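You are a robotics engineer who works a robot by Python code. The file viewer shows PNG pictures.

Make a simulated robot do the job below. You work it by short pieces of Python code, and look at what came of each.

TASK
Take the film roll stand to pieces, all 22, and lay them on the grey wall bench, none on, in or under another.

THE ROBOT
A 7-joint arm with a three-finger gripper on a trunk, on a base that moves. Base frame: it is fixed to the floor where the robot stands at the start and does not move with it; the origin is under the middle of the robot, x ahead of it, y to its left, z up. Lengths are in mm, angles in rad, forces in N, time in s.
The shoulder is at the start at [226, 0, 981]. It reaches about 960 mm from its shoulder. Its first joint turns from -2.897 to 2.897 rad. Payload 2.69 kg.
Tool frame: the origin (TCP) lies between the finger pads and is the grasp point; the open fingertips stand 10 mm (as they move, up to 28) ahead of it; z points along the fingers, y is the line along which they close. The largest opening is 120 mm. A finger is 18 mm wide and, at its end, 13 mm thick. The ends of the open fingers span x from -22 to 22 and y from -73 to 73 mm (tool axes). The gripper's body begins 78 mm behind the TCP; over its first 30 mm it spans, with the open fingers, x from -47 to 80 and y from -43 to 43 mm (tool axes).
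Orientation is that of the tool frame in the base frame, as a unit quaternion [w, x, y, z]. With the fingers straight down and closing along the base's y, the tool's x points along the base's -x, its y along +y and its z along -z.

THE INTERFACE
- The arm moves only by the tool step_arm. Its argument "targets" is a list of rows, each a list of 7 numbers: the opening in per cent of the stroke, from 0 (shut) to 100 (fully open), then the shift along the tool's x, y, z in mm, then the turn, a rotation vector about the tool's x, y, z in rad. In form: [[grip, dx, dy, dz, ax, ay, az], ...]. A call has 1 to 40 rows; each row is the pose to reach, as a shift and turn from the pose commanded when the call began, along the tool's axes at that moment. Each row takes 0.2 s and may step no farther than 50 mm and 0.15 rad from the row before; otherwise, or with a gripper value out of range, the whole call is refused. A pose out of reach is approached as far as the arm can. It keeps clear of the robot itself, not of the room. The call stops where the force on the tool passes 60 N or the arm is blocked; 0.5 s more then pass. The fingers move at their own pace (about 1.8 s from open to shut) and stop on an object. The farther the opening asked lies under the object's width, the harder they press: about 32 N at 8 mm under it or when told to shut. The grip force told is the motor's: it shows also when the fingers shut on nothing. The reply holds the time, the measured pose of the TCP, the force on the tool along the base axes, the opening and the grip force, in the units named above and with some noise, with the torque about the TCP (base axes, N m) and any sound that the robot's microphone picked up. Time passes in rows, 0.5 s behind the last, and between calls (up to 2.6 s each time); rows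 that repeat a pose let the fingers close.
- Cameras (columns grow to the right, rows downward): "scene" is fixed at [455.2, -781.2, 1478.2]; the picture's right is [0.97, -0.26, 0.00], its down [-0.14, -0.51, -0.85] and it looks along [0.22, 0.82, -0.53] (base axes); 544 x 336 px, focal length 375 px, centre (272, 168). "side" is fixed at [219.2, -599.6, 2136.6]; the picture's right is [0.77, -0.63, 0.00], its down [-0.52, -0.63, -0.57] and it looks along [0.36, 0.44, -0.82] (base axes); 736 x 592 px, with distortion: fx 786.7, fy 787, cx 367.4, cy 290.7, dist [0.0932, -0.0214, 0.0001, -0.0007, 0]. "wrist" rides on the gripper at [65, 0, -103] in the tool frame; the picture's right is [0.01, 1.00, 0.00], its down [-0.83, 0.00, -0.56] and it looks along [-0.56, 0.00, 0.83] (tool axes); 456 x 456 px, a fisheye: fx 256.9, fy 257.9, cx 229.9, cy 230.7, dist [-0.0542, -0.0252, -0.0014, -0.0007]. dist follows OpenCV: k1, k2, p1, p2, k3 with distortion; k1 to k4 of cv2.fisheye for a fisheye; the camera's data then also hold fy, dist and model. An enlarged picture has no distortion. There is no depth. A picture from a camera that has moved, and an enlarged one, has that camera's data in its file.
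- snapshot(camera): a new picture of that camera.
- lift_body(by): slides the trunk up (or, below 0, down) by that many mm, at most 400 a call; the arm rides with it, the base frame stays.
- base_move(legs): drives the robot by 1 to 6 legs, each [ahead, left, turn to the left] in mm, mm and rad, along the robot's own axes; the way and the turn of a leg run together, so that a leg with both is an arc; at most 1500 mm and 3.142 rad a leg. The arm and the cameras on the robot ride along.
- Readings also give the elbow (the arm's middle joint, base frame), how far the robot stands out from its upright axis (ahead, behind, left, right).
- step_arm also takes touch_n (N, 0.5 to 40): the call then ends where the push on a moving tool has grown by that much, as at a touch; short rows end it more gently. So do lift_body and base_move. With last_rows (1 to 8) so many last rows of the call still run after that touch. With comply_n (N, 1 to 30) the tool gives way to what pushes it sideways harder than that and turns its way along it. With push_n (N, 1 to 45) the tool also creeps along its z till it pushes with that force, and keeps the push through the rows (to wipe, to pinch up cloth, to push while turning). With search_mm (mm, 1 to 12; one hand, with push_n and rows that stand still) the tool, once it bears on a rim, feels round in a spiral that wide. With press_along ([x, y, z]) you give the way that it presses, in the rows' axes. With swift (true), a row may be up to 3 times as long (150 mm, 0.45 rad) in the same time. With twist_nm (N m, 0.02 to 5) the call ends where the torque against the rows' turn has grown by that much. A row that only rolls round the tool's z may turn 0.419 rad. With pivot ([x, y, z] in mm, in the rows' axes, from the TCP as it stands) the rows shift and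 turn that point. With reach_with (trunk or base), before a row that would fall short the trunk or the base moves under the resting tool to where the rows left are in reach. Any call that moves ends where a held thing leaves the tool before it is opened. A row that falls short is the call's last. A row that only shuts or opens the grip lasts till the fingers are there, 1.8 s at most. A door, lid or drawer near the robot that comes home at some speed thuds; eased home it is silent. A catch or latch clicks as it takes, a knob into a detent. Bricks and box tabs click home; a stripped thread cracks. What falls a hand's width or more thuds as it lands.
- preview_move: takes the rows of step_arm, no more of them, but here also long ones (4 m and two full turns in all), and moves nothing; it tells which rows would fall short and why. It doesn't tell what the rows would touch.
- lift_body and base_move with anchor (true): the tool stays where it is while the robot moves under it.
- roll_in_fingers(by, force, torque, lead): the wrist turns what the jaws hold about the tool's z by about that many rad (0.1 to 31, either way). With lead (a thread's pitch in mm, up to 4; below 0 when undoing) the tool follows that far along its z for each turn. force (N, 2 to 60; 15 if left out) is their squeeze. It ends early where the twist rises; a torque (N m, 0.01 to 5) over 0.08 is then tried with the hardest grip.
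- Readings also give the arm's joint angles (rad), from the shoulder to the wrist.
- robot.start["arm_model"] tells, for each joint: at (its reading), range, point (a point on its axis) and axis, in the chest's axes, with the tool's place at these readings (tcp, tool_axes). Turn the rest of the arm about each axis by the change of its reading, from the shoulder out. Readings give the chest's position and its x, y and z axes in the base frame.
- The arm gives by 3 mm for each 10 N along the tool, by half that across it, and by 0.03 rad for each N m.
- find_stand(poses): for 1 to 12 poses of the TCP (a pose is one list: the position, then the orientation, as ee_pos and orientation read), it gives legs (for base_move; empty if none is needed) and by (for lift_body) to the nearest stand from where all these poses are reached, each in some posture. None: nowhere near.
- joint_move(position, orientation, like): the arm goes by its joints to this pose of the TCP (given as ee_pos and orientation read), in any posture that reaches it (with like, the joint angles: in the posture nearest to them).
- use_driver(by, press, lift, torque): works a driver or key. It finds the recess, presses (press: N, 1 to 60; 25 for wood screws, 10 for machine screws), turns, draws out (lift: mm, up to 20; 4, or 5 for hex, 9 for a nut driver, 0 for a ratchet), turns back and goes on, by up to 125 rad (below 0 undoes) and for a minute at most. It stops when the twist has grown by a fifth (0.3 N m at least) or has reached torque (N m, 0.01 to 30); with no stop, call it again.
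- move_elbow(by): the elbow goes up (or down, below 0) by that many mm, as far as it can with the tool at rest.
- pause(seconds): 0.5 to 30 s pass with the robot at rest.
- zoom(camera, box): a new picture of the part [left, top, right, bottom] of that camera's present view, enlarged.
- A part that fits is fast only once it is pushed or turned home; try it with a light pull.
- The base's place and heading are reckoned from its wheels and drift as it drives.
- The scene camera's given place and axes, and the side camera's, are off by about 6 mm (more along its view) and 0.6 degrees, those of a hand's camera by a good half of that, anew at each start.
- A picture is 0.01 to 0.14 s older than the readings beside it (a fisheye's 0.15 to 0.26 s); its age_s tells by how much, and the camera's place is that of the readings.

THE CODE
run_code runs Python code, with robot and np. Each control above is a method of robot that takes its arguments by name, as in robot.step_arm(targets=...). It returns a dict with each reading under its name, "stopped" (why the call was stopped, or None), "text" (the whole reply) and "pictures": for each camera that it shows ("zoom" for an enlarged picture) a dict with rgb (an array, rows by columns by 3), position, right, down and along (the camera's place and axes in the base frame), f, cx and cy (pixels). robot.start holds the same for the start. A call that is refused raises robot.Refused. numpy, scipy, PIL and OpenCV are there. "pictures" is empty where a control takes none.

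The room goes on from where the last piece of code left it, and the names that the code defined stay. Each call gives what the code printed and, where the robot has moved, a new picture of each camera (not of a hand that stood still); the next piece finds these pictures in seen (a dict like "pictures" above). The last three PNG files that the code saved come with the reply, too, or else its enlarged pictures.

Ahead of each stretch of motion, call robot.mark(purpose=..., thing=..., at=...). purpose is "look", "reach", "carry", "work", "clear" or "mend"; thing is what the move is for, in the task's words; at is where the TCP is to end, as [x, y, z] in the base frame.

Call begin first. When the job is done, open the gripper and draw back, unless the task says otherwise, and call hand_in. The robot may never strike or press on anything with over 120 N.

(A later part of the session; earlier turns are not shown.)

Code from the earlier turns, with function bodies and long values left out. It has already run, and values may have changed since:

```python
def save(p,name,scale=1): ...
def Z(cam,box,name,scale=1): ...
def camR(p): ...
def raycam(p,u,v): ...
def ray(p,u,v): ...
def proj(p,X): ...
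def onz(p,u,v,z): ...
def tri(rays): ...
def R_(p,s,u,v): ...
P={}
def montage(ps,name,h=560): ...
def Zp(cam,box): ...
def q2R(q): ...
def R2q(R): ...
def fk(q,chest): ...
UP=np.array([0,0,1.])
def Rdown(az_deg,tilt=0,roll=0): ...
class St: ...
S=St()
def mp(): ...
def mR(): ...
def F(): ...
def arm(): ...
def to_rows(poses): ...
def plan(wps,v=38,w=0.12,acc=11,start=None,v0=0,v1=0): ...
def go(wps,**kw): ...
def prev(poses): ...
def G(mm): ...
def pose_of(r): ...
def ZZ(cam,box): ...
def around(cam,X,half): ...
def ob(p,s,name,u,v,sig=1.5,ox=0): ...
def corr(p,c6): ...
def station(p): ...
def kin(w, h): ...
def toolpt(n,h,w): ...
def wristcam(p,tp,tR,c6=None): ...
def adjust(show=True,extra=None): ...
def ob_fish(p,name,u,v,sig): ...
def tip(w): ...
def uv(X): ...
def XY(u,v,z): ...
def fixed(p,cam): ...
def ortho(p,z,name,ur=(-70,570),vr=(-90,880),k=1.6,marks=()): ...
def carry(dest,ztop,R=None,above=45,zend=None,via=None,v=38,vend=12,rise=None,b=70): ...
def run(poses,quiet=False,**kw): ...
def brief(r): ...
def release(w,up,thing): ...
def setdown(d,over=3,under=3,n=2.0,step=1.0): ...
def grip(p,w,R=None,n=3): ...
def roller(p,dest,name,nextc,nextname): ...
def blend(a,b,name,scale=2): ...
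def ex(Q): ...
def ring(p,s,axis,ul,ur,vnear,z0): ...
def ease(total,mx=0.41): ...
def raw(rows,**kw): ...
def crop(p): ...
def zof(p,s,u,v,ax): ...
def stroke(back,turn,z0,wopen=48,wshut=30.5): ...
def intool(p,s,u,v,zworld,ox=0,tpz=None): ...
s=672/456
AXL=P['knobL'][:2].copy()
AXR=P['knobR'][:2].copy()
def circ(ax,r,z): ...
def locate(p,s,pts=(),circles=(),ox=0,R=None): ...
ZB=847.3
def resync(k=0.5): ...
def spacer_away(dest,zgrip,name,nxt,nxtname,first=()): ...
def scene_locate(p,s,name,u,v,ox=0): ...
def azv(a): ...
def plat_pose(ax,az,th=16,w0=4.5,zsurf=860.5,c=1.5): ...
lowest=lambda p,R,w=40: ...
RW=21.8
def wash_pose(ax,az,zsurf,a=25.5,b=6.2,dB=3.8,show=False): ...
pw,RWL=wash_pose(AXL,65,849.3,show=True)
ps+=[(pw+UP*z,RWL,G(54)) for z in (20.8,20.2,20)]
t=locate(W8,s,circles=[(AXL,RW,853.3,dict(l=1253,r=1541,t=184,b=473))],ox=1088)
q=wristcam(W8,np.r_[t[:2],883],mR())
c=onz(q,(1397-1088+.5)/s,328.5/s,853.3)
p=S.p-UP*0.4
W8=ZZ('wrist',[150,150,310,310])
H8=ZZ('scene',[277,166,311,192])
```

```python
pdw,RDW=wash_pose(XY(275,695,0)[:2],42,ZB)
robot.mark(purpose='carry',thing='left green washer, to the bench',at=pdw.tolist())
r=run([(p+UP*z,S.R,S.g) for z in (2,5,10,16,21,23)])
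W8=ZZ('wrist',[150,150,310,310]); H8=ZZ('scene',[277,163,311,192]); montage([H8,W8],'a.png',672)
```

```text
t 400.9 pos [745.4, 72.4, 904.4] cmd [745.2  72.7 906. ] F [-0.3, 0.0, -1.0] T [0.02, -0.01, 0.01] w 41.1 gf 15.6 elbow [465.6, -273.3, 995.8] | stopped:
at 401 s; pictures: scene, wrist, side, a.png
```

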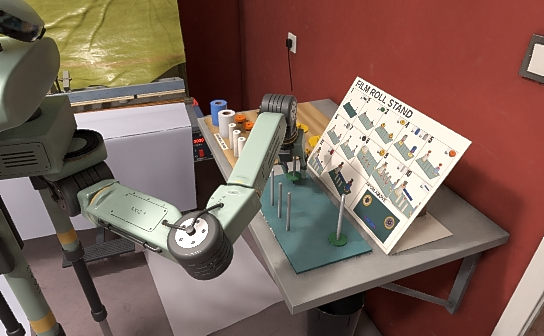

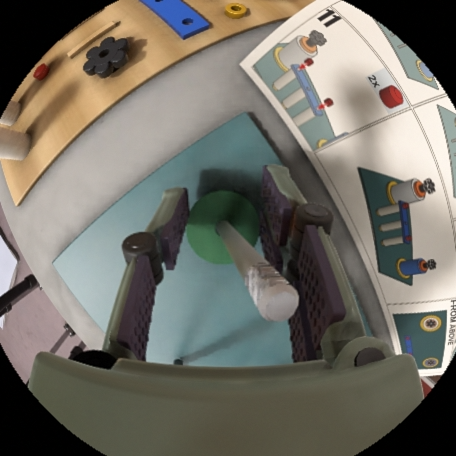

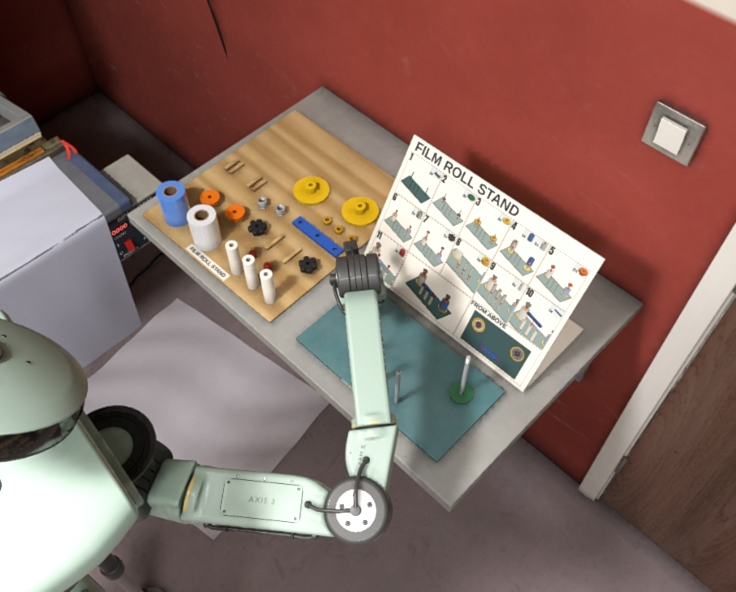

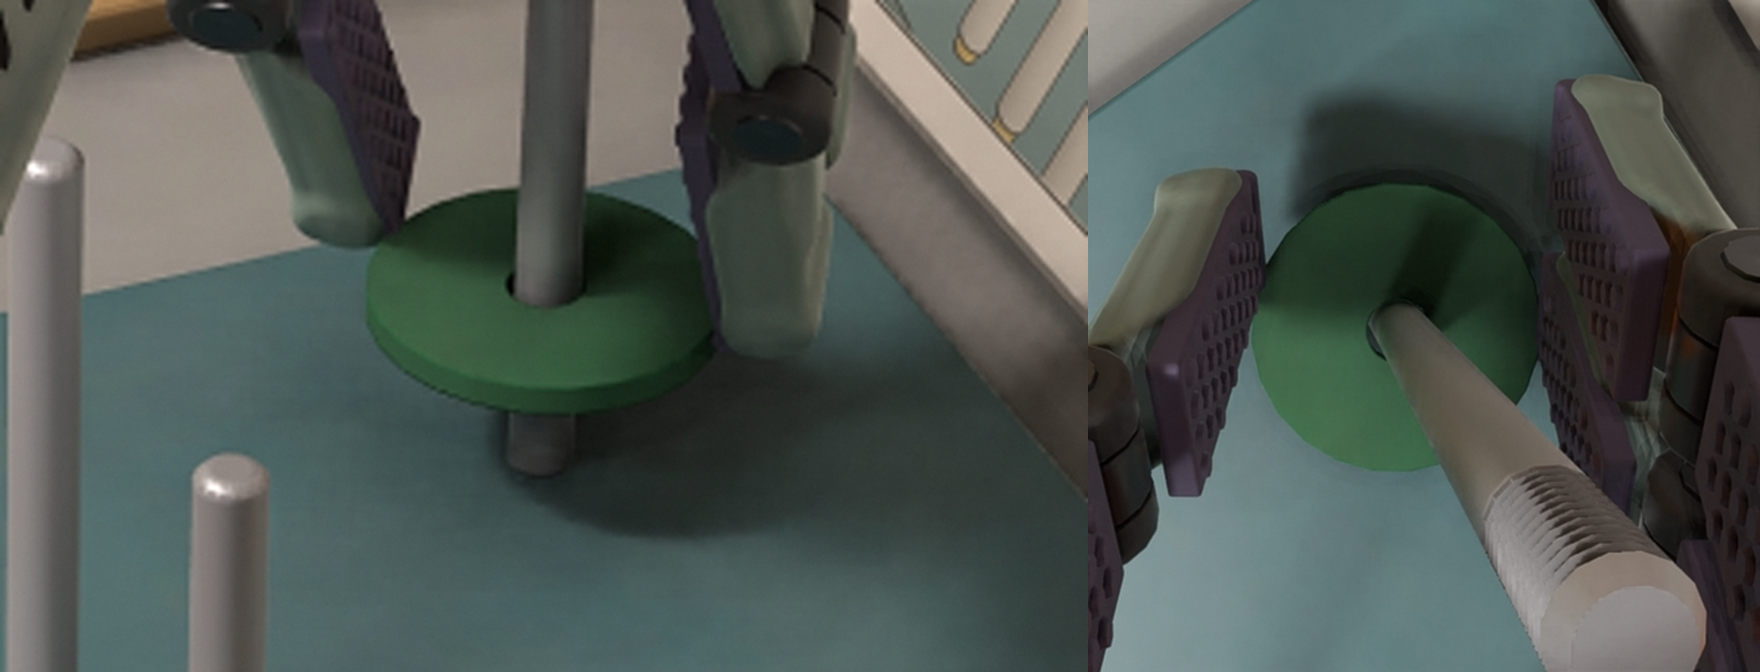

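```python
yh=S.R[:,1].copy(); yh[2]=0; yh/=np.linalg.norm(yh); p0=p+0.4*yh
r=go([dict(p=p0+UP*36,v=11),dict(p=p0+UP*147,v=12)],acc=6)
W8=ZZ('wrist',[150,150,310,310]); H8=ZZ('scene',[277,125,315,160]); montage([H8,W8],'a.png',672); arm()
ps=plan([dict(p=XY(160,450,1030),b=70),dict(p=np.r_[pdw[:2]-10*azv(42)[:2],965],R=RDW,b=60),dict(p=pdw+UP*5,v=24)],acc=8,v=32); prev(ps)
for p_,R_x,g in ps: print(np.round(uv(p_)),round(lowest(p_,R_x,42)))
```

```text
t 403.7 pos [746.3, 73.2, 1030.8] cmd [ 745.6   72.5 1030. ] F [0.4, 0.1, 0.2] T [-0.01, -0.01, 0.0] w 41.1 gf 15.5 elbow [473.7, -250.4, 1067.2] | stopped: 
q [0.874, 1.768, -1.044, 1.726, -1.318, 1.588, -0.143] elbow [473.7, -250.4, 1067.2] chest [125.8, -0.3, 977.6] dR [-0.12  0.01 -0.15]
every row is in reach
[ 130.  313. 1030.] 991
[ 133.  326. 1030.] 991
[ 138.  347. 1030.] 991
[ 144.  375. 1030.] 991
[ 151.  406. 1029.] 991
[ 159.  435. 1027.] 989
[ 169.  465. 1024.] 985
[ 180.  493. 1018.] 980
[ 192.  521. 1011.] 972
[ 204.  549. 1004.] 965
[217. 577. 996.] 958
[229. 605. 989.] 950
[242. 633. 981.] 943
[253. 659. 972.] 934
[262. 677. 958.] 920
[268. 688. 943.] 904
[272. 695. 924.] 886
[275. 698. 904.] 866
[276. 699. 891.] 852
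[277. 699. 885.] 847
at 404 s; pictures: scene, wrist, side, a.png
```

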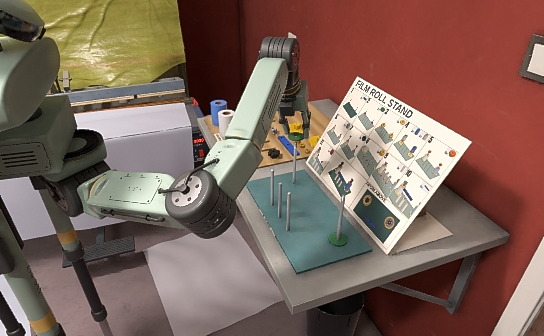

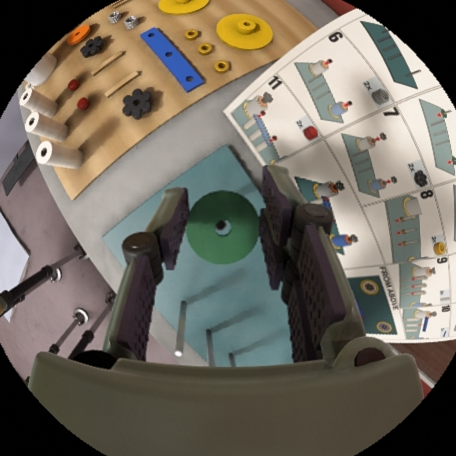

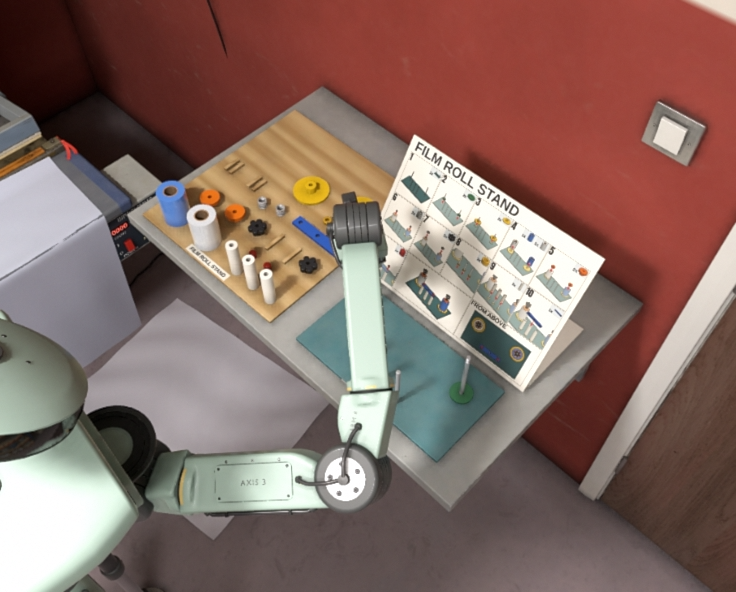

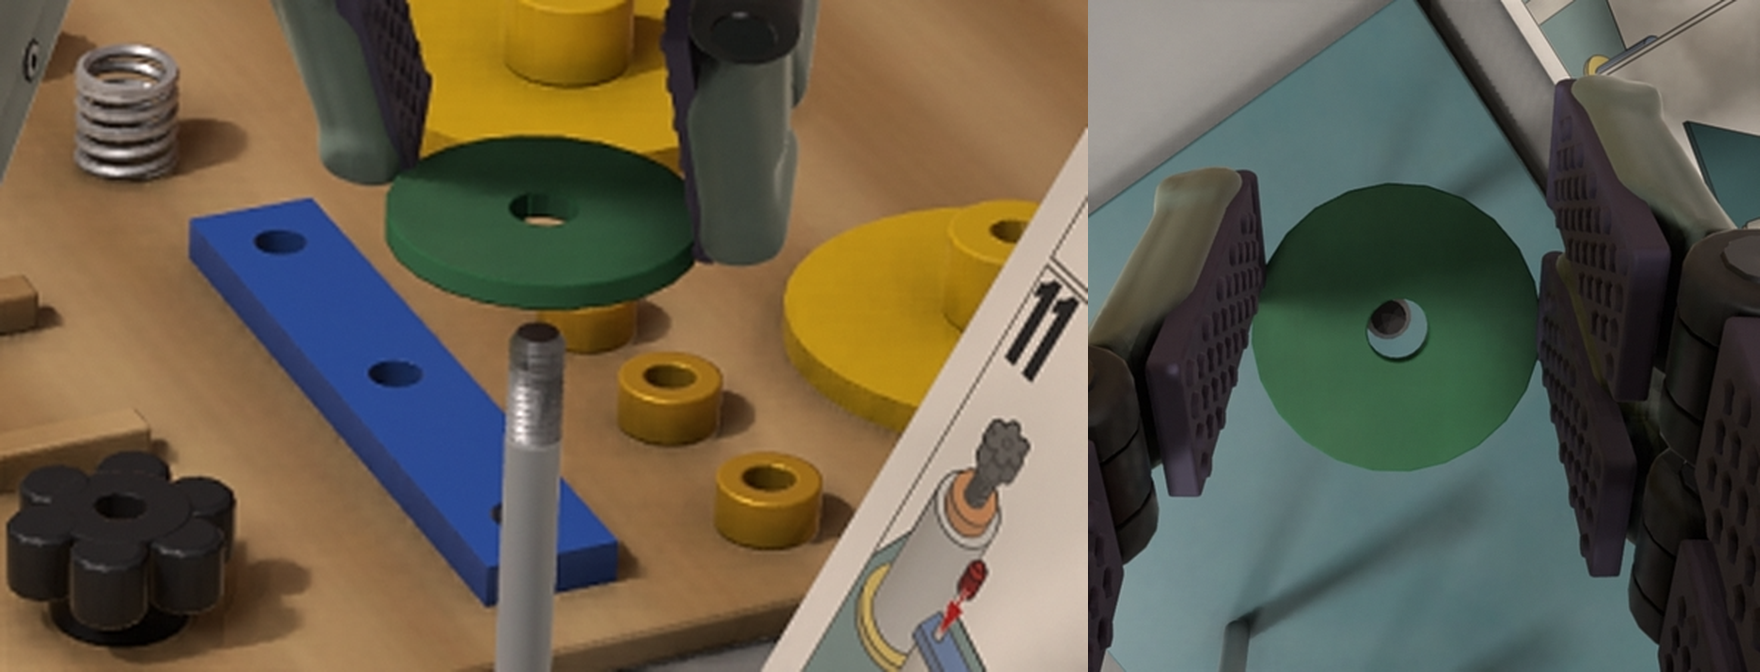

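```python
r=run(ps); arm()
if not r['stopped'] and r['gripper_width']>39:
    r=setdown(pdw,under=3,n=1.8,step=0.8); print(S.p[2]-pdw[2])
W8=ZZ('wrist',[150,150,310,310]); H8=ZZ('scene',around('scene',XY(275,695,860),16)); montage([H8,W8],'a.png',672)
```

```text
t 408.0 pos [847.4, 479.7, 884.7] cmd [846.7 479.  885.2] F [-0.5, -0.3, 0.3] T [-0.04, -0.02, 0.05] w 41.1 gf 15.7 elbow [555.4, 135.8, 1045.7] | stopped: 
q [-0.295, 1.768, -1.6, 0.777, -1.682, 1.319, 0.391] elbow [555.4, 135.8, 1045.7] chest [125.4, -0.9, 977.4] dR [-0.24 -0.16  0.01]
t 409.6 pos [845.6, 478.8, 880.1] cmd [846.7 479.  880.4] F [0.5, -0.7, -0.5] T [0.01, 0.04, 0.0] w 41.1 gf 15.2 elbow [556.1, 137.6, 1045.2] | stopped: stopped in row 6: the force on the tool changed by as much as was asked; the commanded pos
0.20000000000027285
at 410 s; pictures: scene, wrist, side, a.png
```

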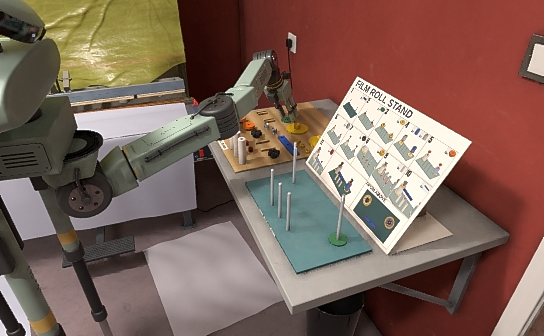

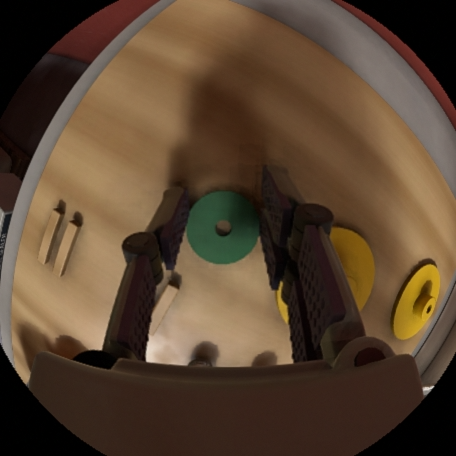

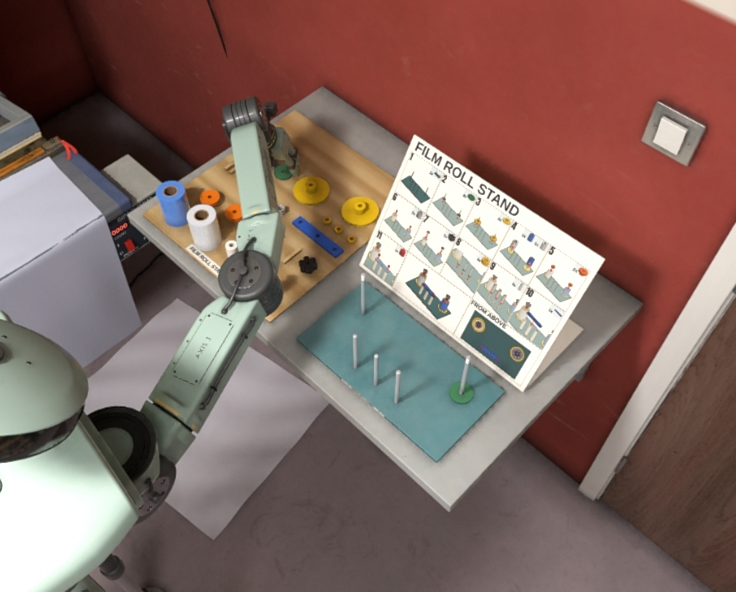

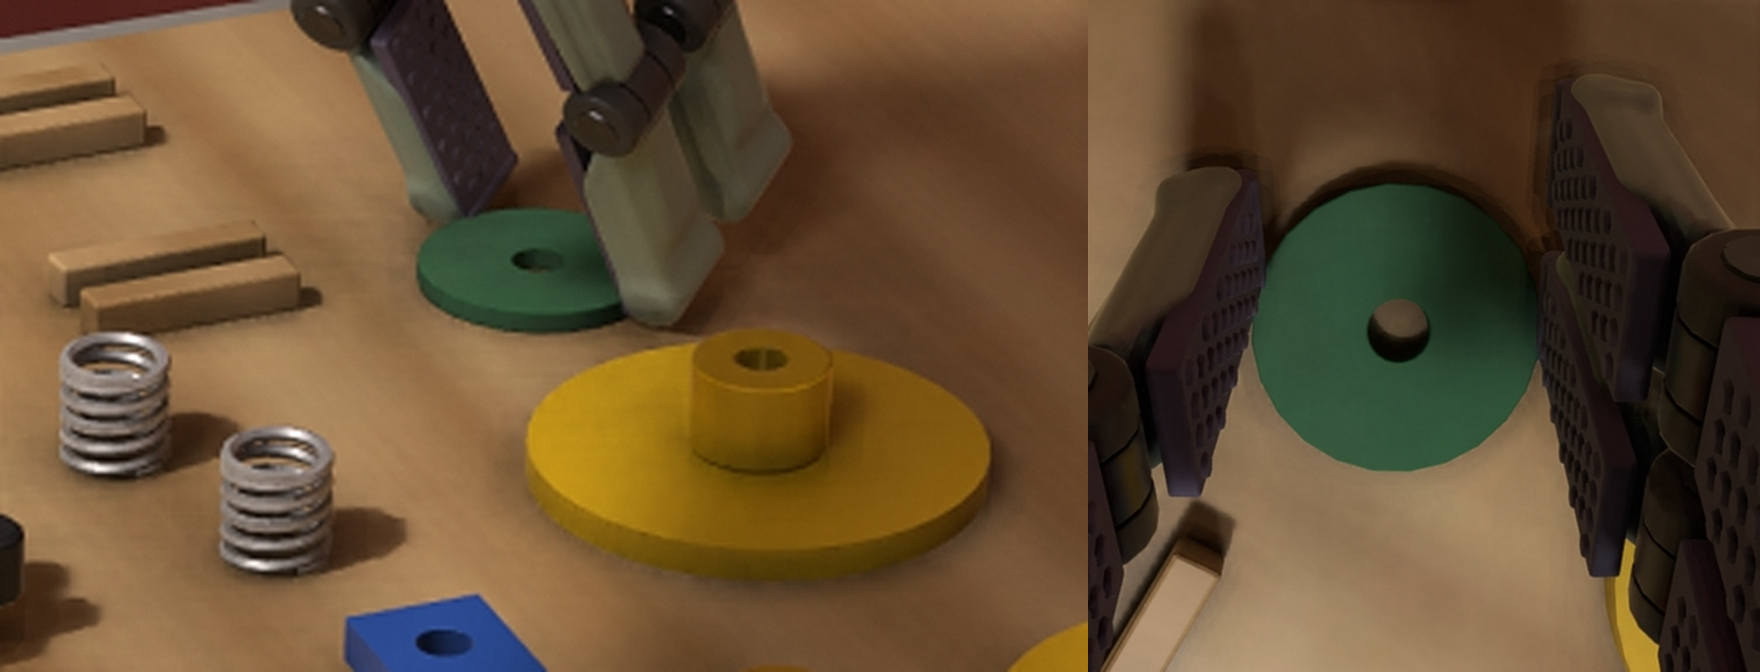

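```python
robot.mark(purpose='clear',thing='left green washer',at=S.p.tolist())
run([(S.p+UP*.3,S.R,G(50))])
pw,RWR=wash_pose(AXR,48,849.3)
ps=plan([dict(p=S.p+UP*95-10*azv(42),b=65,v=30),dict(p=XY(160,440,1050),b=70),dict(p=pw+UP*180,R=RWR,b=32,g=G(54)),dict(p=pw+UP*22,v=22)],acc=9)
ps+=[(pw+UP*z,RWR,G(54)) for z in (20.8,20.2,20)]
pr=prev(ps); print(len(ps))
if 'every row' in pr['text']:
    robot.mark(purpose='reach',thing='right green washer',at=pw.tolist())
    r=run(ps); arm()
W8=ZZ('wrist',[130,110,350,350]); H8=ZZ('side',around('side',XY(275,660,850),55)); montage([H8,W8],'a.png',672)
```

```text
t 410.2 pos [845.8, 479.1, 880.3] cmd [846.7 479.  880.7] F [0.0, -0.5, -0.1] T [-0.01, 0.01, -0.02] w 50.3 gf 0.1 elbow [554.4, 137.5, 1044.8] | stopped: 
every row is in reach
34
t 417.1 pos [776.8, -173.0, 903.8] cmd [ 776.  -174.1  902.2] F [0.4, 0.1, -0.2] T [0.03, 0.0, -0.01] w 53.3 gf 0.2 elbow [376.4, -327.8, 954.9] | stopped: 
q [1.227, 1.475, -1.121, 1.677, -1.56, 1.569, -0.384] elbow [376.4, -327.8, 954.9] chest [125.4, -0.9, 977.0] dR [-0.01  0.1  -0.26]
at 417 s; pictures: scene, wrist, side, a.png
```

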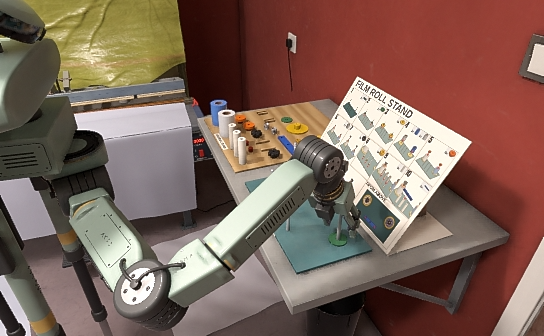

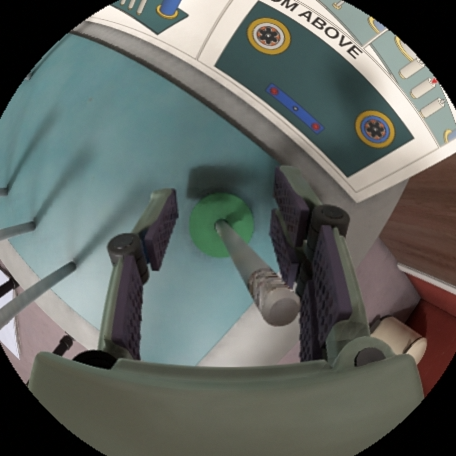

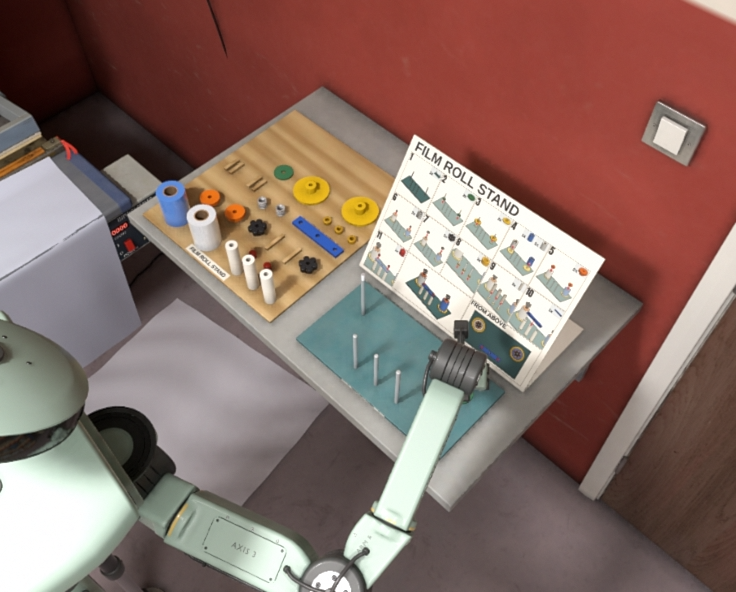

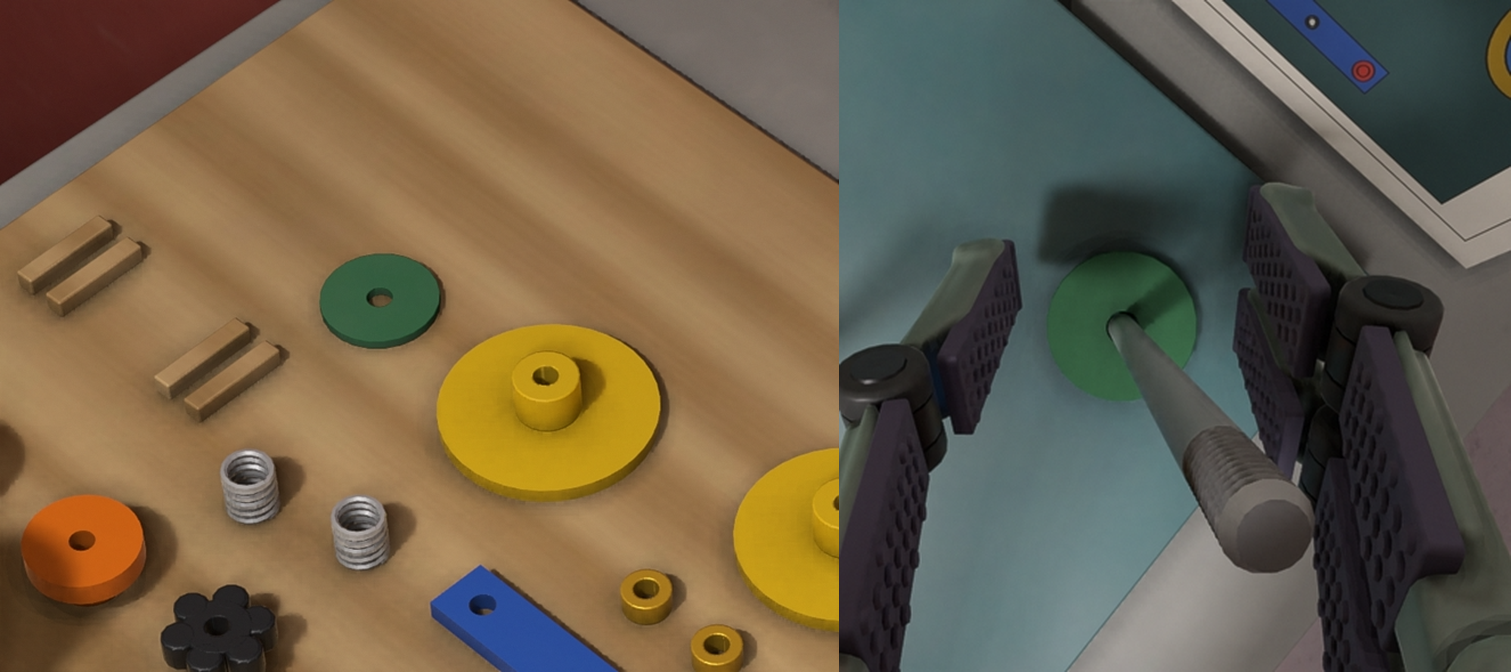

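```python
t=locate(W8,s,pts=[(np.r_[AXR,982],1269,533)],circles=[(AXR,RW,853.3,dict(l=1047,r=1197,t=251,b=400))],ox=839)
print('spindle top in tool',mR().T@(np.r_[AXR,982]-t))
if np.linalg.norm(S.p[:2]-t[:2])<3.5 and abs(S.p[2]-t[2])<5:
    S.p=np.r_[t[:2],(t[2]+mp()[2]+S.p[2])/3]
    r=run([(pw+UP*z,RWR,G(g)) for z,g in ((17,53),(12,51),(8,50),(5,50))],touch_n=3)
    if not r['stopped']:
        r=run([(pw+UP*z,RWR,G(50)) for z in np.arange(4.2,-4.1,-0.7)],touch_n=1.8)
        print('touch at',S.p[2]-pw[2],mp()[2]-pw[2])
W8=ZZ('wrist',[150,150,310,310]); H8=ZZ('scene',[318,220,360,252]); montage([H8,W8],'a.png',672)
```

```text
true TCP [ 776.33 -172.98  904.44] cmd-true [-0.33 -1.16 -2.22] res [ 0.6 -0.3 -0.8 -1.4  0.7  0.6]
spindle top in tool [ 28.96  11.67 -71.23]
t 418.3 pos [776.5, -175.6, 887.5] cmd [ 776.  -174.1  887.2] F [-0.9, 0.1, 1.0] T [0.02, -0.01, -0.02] w 50.2 gf 0.1 elbow [371.2, -329.8, 946.3] | stopped: 
t 420.5 pos [775.7, -175.5, 883.7] cmd [ 776.  -174.1  883.7] F [-0.2, -1.2, 0.4] T [0.01, -0.01, -0.01] w 50.2 gf 0.1 elbow [373.5, -328.4, 946.0] | stopped: stopped in row 9: the force on the tool changed by as much as was asked; the commanded pos
touch at 1.479986444087558 1.479986444087558
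at 421 s; pictures: scene, wrist, side, a.png
```

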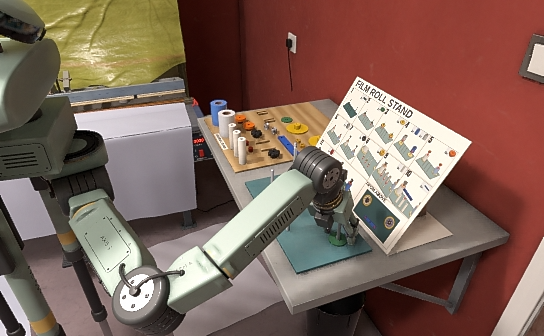

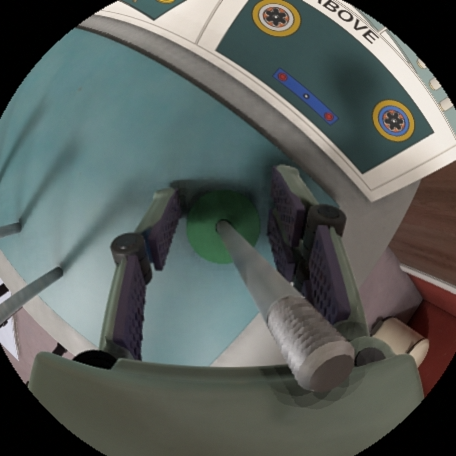

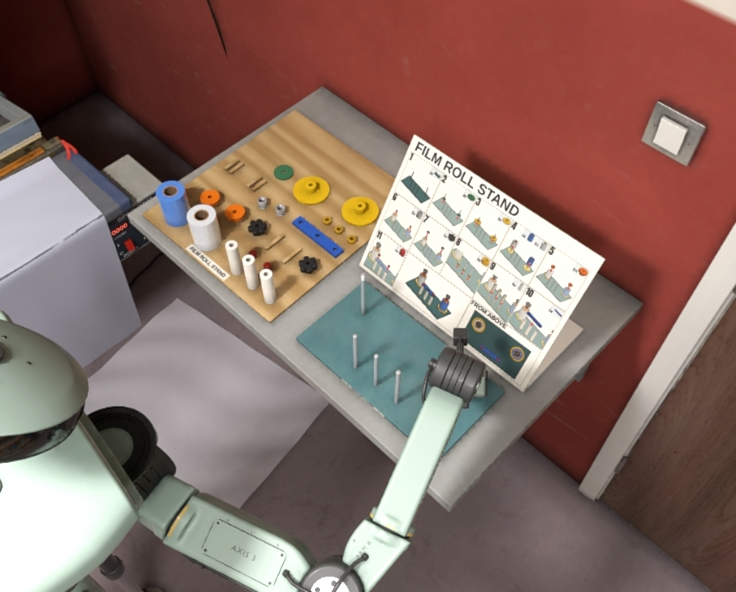

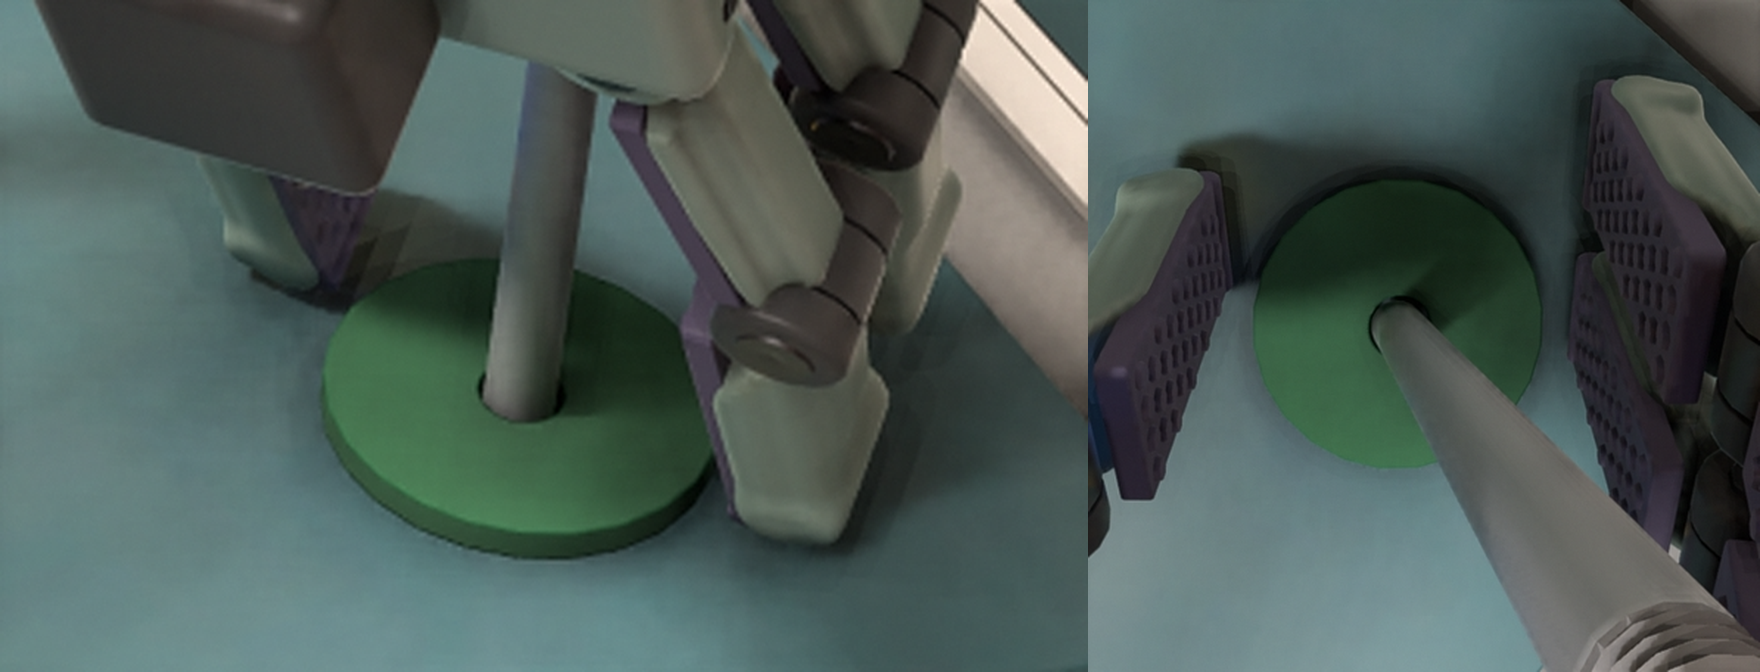

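```python
yh=S.R[:,1].copy(); yh[2]=0; yh/=np.linalg.norm(yh)
p=S.p-UP*0.4+0.5*azv(48)+0.2*yh
r=run([(p,S.R,G(46)),(p,S.R,G(36)),(p,S.R,G(36)),(p,S.R,G(36))])
pdw,RDW=wash_pose(XY(345,565,0)[:2],33,ZB)
if 40<r['gripper_width']<43.5 and np.linalg.norm(F()[:2])<3:
    robot.mark(purpose='carry',thing='right green washer, to the bench',at=pdw.tolist())
    r=run([(p+UP*z,S.R,S.g) for z in (2,5,10,16,21,23)])
W8=ZZ('wrist',[150,150,310,310]); H8=ZZ('scene',[318,215,360,252]); montage([H8,W8],'a.png',672)
```

```text
t 421.9 pos [776.3, -174.9, 882.2] cmd [ 776.5 -173.9  883.3] F [-0.2, -0.2, 2.5] T [-0.01, 0.03, 0.01] w 39.9 gf 11.5 elbow [373.5, -328.4, 946.0] | stopped: 
    ['mean force: [0.48, 0.15, 2.32]']
at 422 s; pictures: scene, wrist, side, a.png
```

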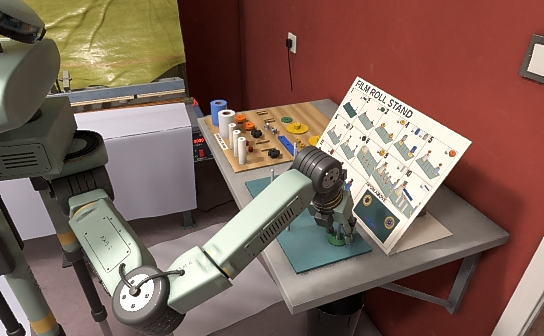

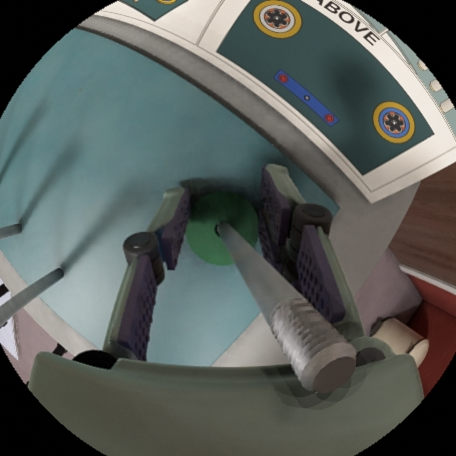

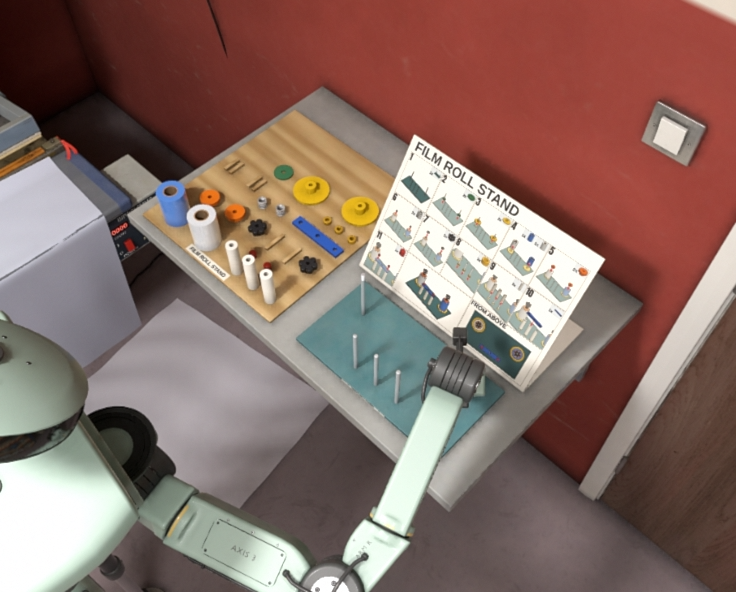

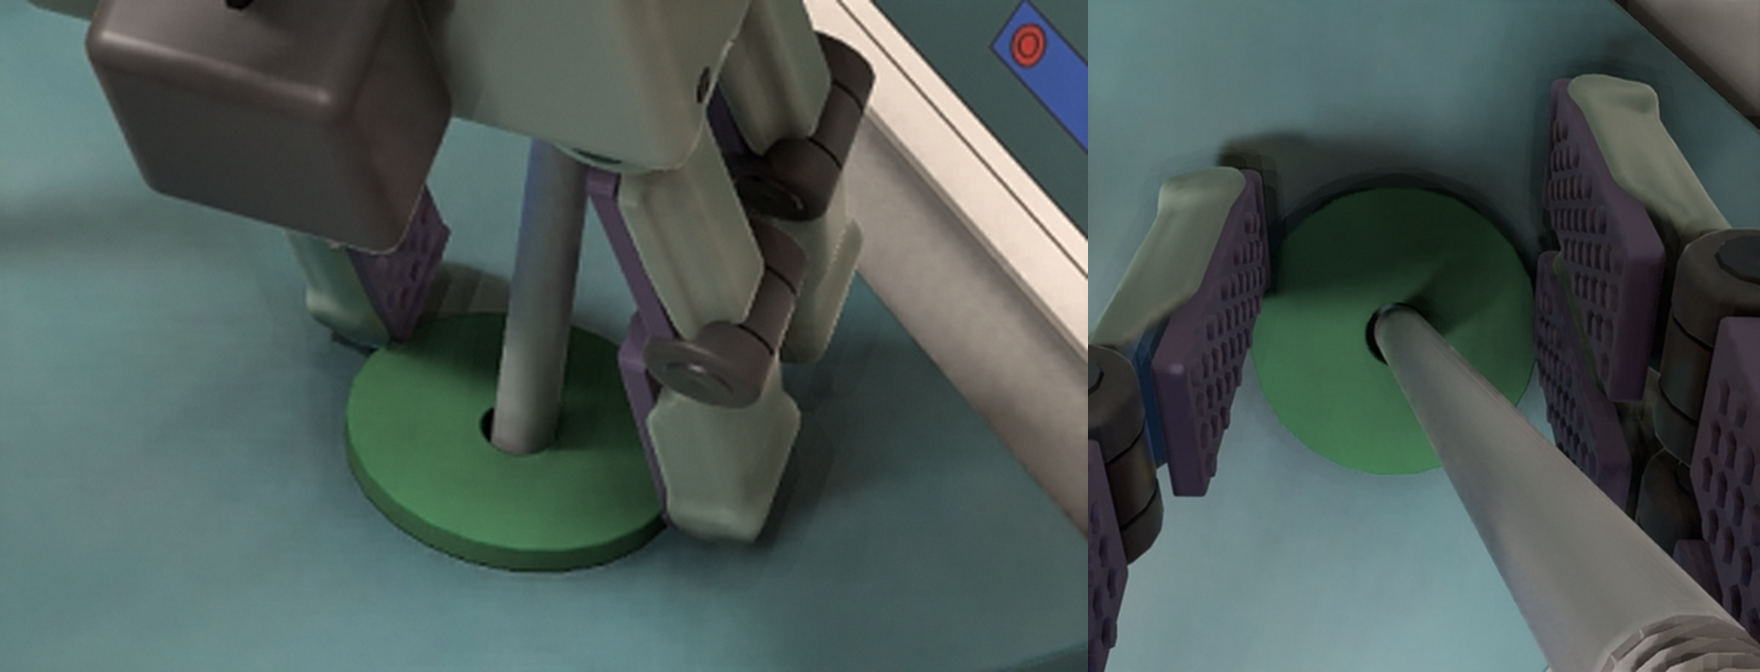

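```python
robot.mark(purpose='carry',thing='right green washer, to the bench',at=pdw.tolist())
p0=p+0.3*yh
r=run([(p+(p0-p)*min(1,z/5)+UP*z,S.R,G(34.8)) for z in (1,3,6,11,17,22,24)])
W8=ZZ('wrist',[150,150,310,310]); H8=ZZ('scene',[318,212,360,250]); montage([H8,W8],'a.png',672)
```

```text
t 423.6 pos [777.3, -175.2, 906.9] cmd [ 776.7 -174.1  907.3] F [-0.3, 0.1, 1.1] T [0.01, 0.0, 0.05] w 39.6 gf 17.0 elbow [376.8, -328.7, 960.2] | stopped:
at 424 s; pictures: scene, wrist, side, a.png
```

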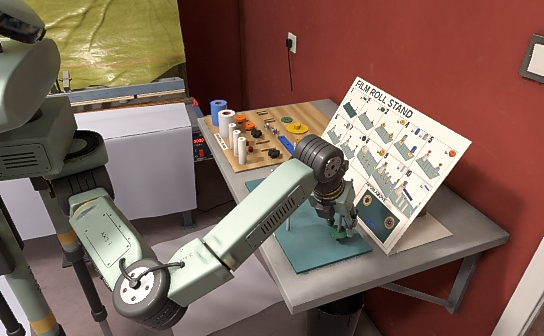

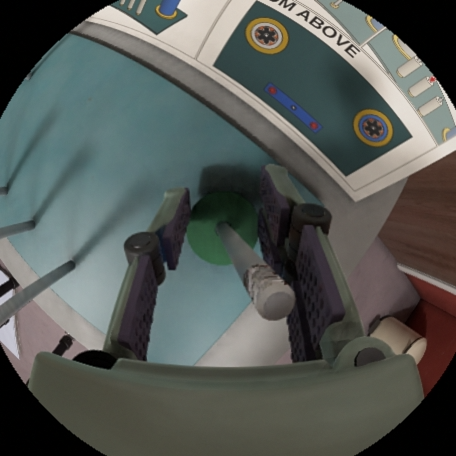

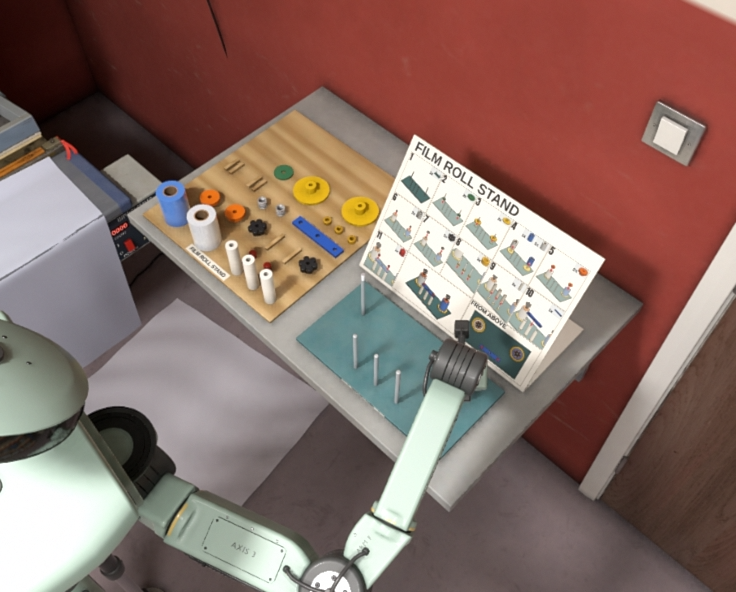

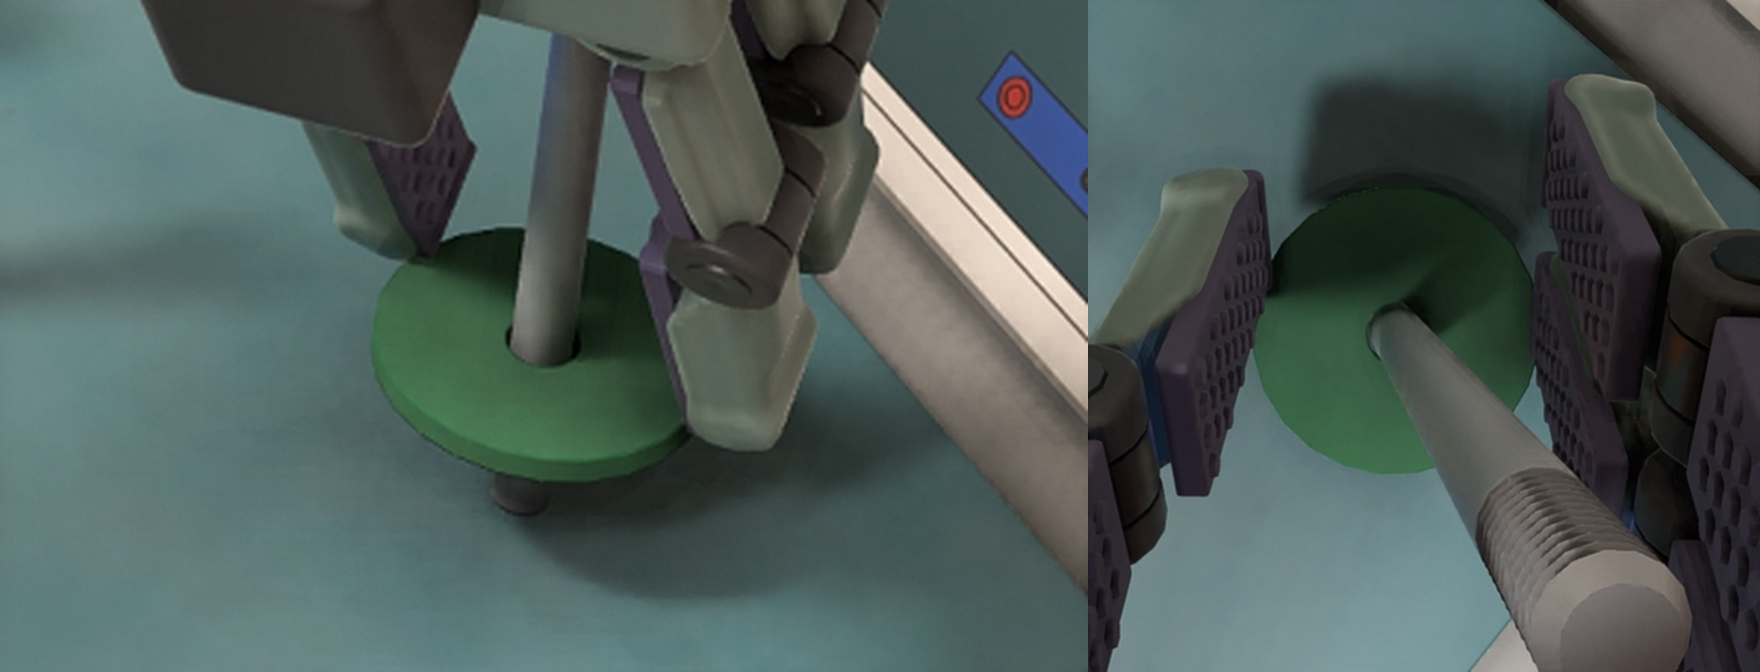

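```python
Wprev=W8
r=go([dict(p=p0+UP*124,v=12)],acc=6)
W8=ZZ('wrist',[150,150,310,310]); H8=ZZ('scene',[322,178,364,216]); montage([H8,W8],'a.png',672); arm()
```

```text
t 426.1 pos [776.7, -173.9, 1005.3] cmd [ 776.7 -174.1 1007.3] F [-0.1, -0.2, -0.6] T [-0.03, 0.01, 0.02] w 39.6 gf 16.7 elbow [391.4, -319.5, 1024.6] | stopped: 
q [1.166, 1.648, -1.011, 1.527, -1.435, 1.674, -0.389] elbow [391.4, -319.5, 1024.6] chest [125.4, -0.9, 977.0] dR [-0.15  0.19 -0.33]
at 426 s; pictures: scene, wrist, side, a.png
```

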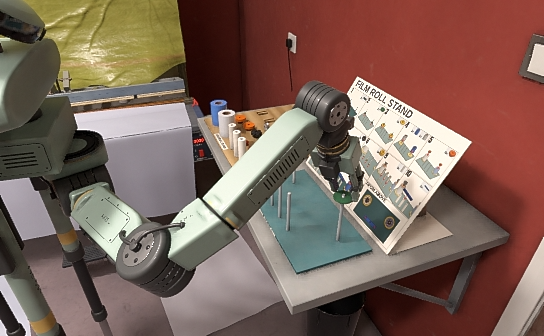

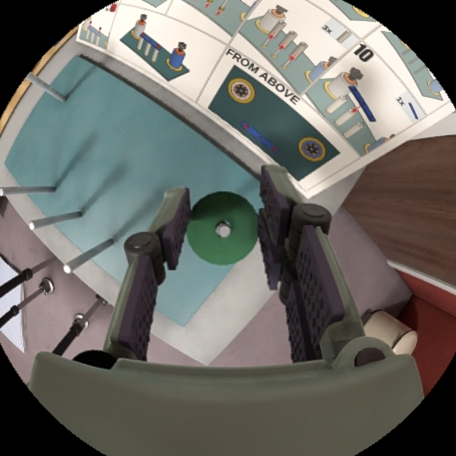

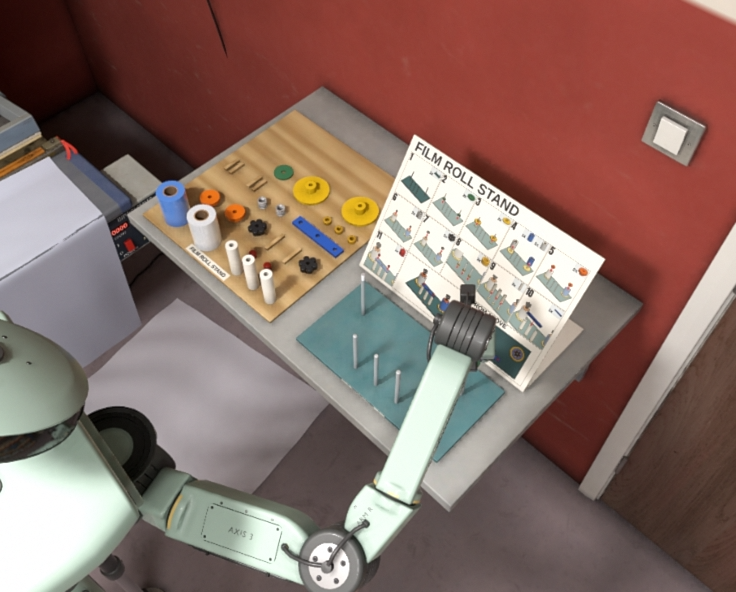

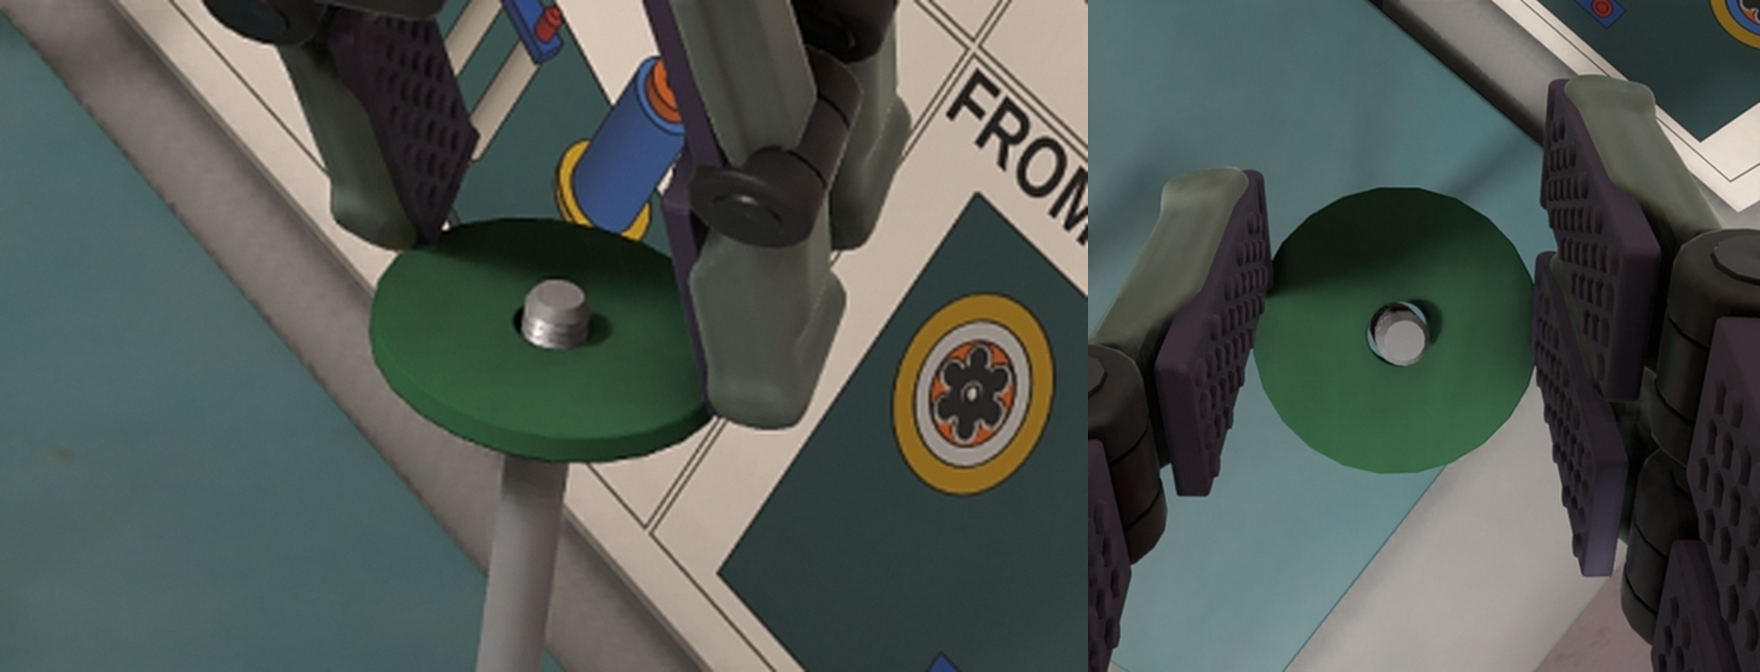

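```python
ps=plan([dict(p=p0+UP*172,v=14,b=26),dict(p=XY(150,430,1052),b=70),dict(p=np.r_[pdw[:2]-16*azv(33)[:2],950],R=RDW,b=55),dict(p=pdw+UP*5,v=22)],acc=8,v=32); pr=prev(ps); print(len(ps))
for p_,R_x,g in ps[-14:]: print(np.round(uv(p_)),round(lowest(p_,R_x,42)))
pr2=prev([(pdw-UP*3,RDW,30)])
if 'every row' in pr['text'] and len(ps)<=40:
    r=run(ps); arm()
    if not r['stopped'] and r['gripper_width']>38:
        r=setdown(pdw,under=3,n=1.8,step=0.8); print(S.p[2]-pdw[2])
W8=ZZ('wrist',[130,130,330,330]); H8=ZZ('scene',around('scene',XY(345,565,860),18)); montage([H8,W8],'a.png',672)
```

```text
every row is in reach
29
[ 155.  405. 1049.] 1010
[ 167.  430. 1042.] 1004
[ 183.  451. 1034.] 995
[ 204.  469. 1022.] 983
[ 228.  486. 1009.] 970
[251. 503. 996.] 957
[274. 519. 983.] 944
[297. 536. 970.] 931
[316. 549. 954.] 916
[328. 558. 938.] 900
[337. 563. 922.] 883
[343. 567. 904.] 865
[346. 568. 891.] 852
[347. 569. 885.] 847
every row is in reach
t 432.4 pos [932.9, 358.2, 883.1] cmd [932.1 357.8 885.2] F [0.0, -0.2, 0.1] T [-0.02, -0.02, 0.05] w 39.6 gf 16.9 elbow [573.8, 83.7, 1038.0] | stopped: 
q [-0.127, 1.745, -1.552, 0.721, -1.712, 1.321, 0.319] elbow [573.8, 83.7, 1038.0] chest [125.1, -0.8, 974.8] dR [ 0.21  0.07 -0.2 ]
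t 433.8 pos [933.3, 357.3, 881.2] cmd [932.1 357.8 881.2] F [0.4, -0.4, 0.3] T [0.02, 0.0, 0.03] w 39.6 gf 16.6 elbow [575.3, 80.2, 1040.9] | stopped: stopped in row 5: the force on the tool changed by as much as was asked; the commanded pos
1.0000000000002274
at 434 s; pictures: scene, wrist, side, a.png
```

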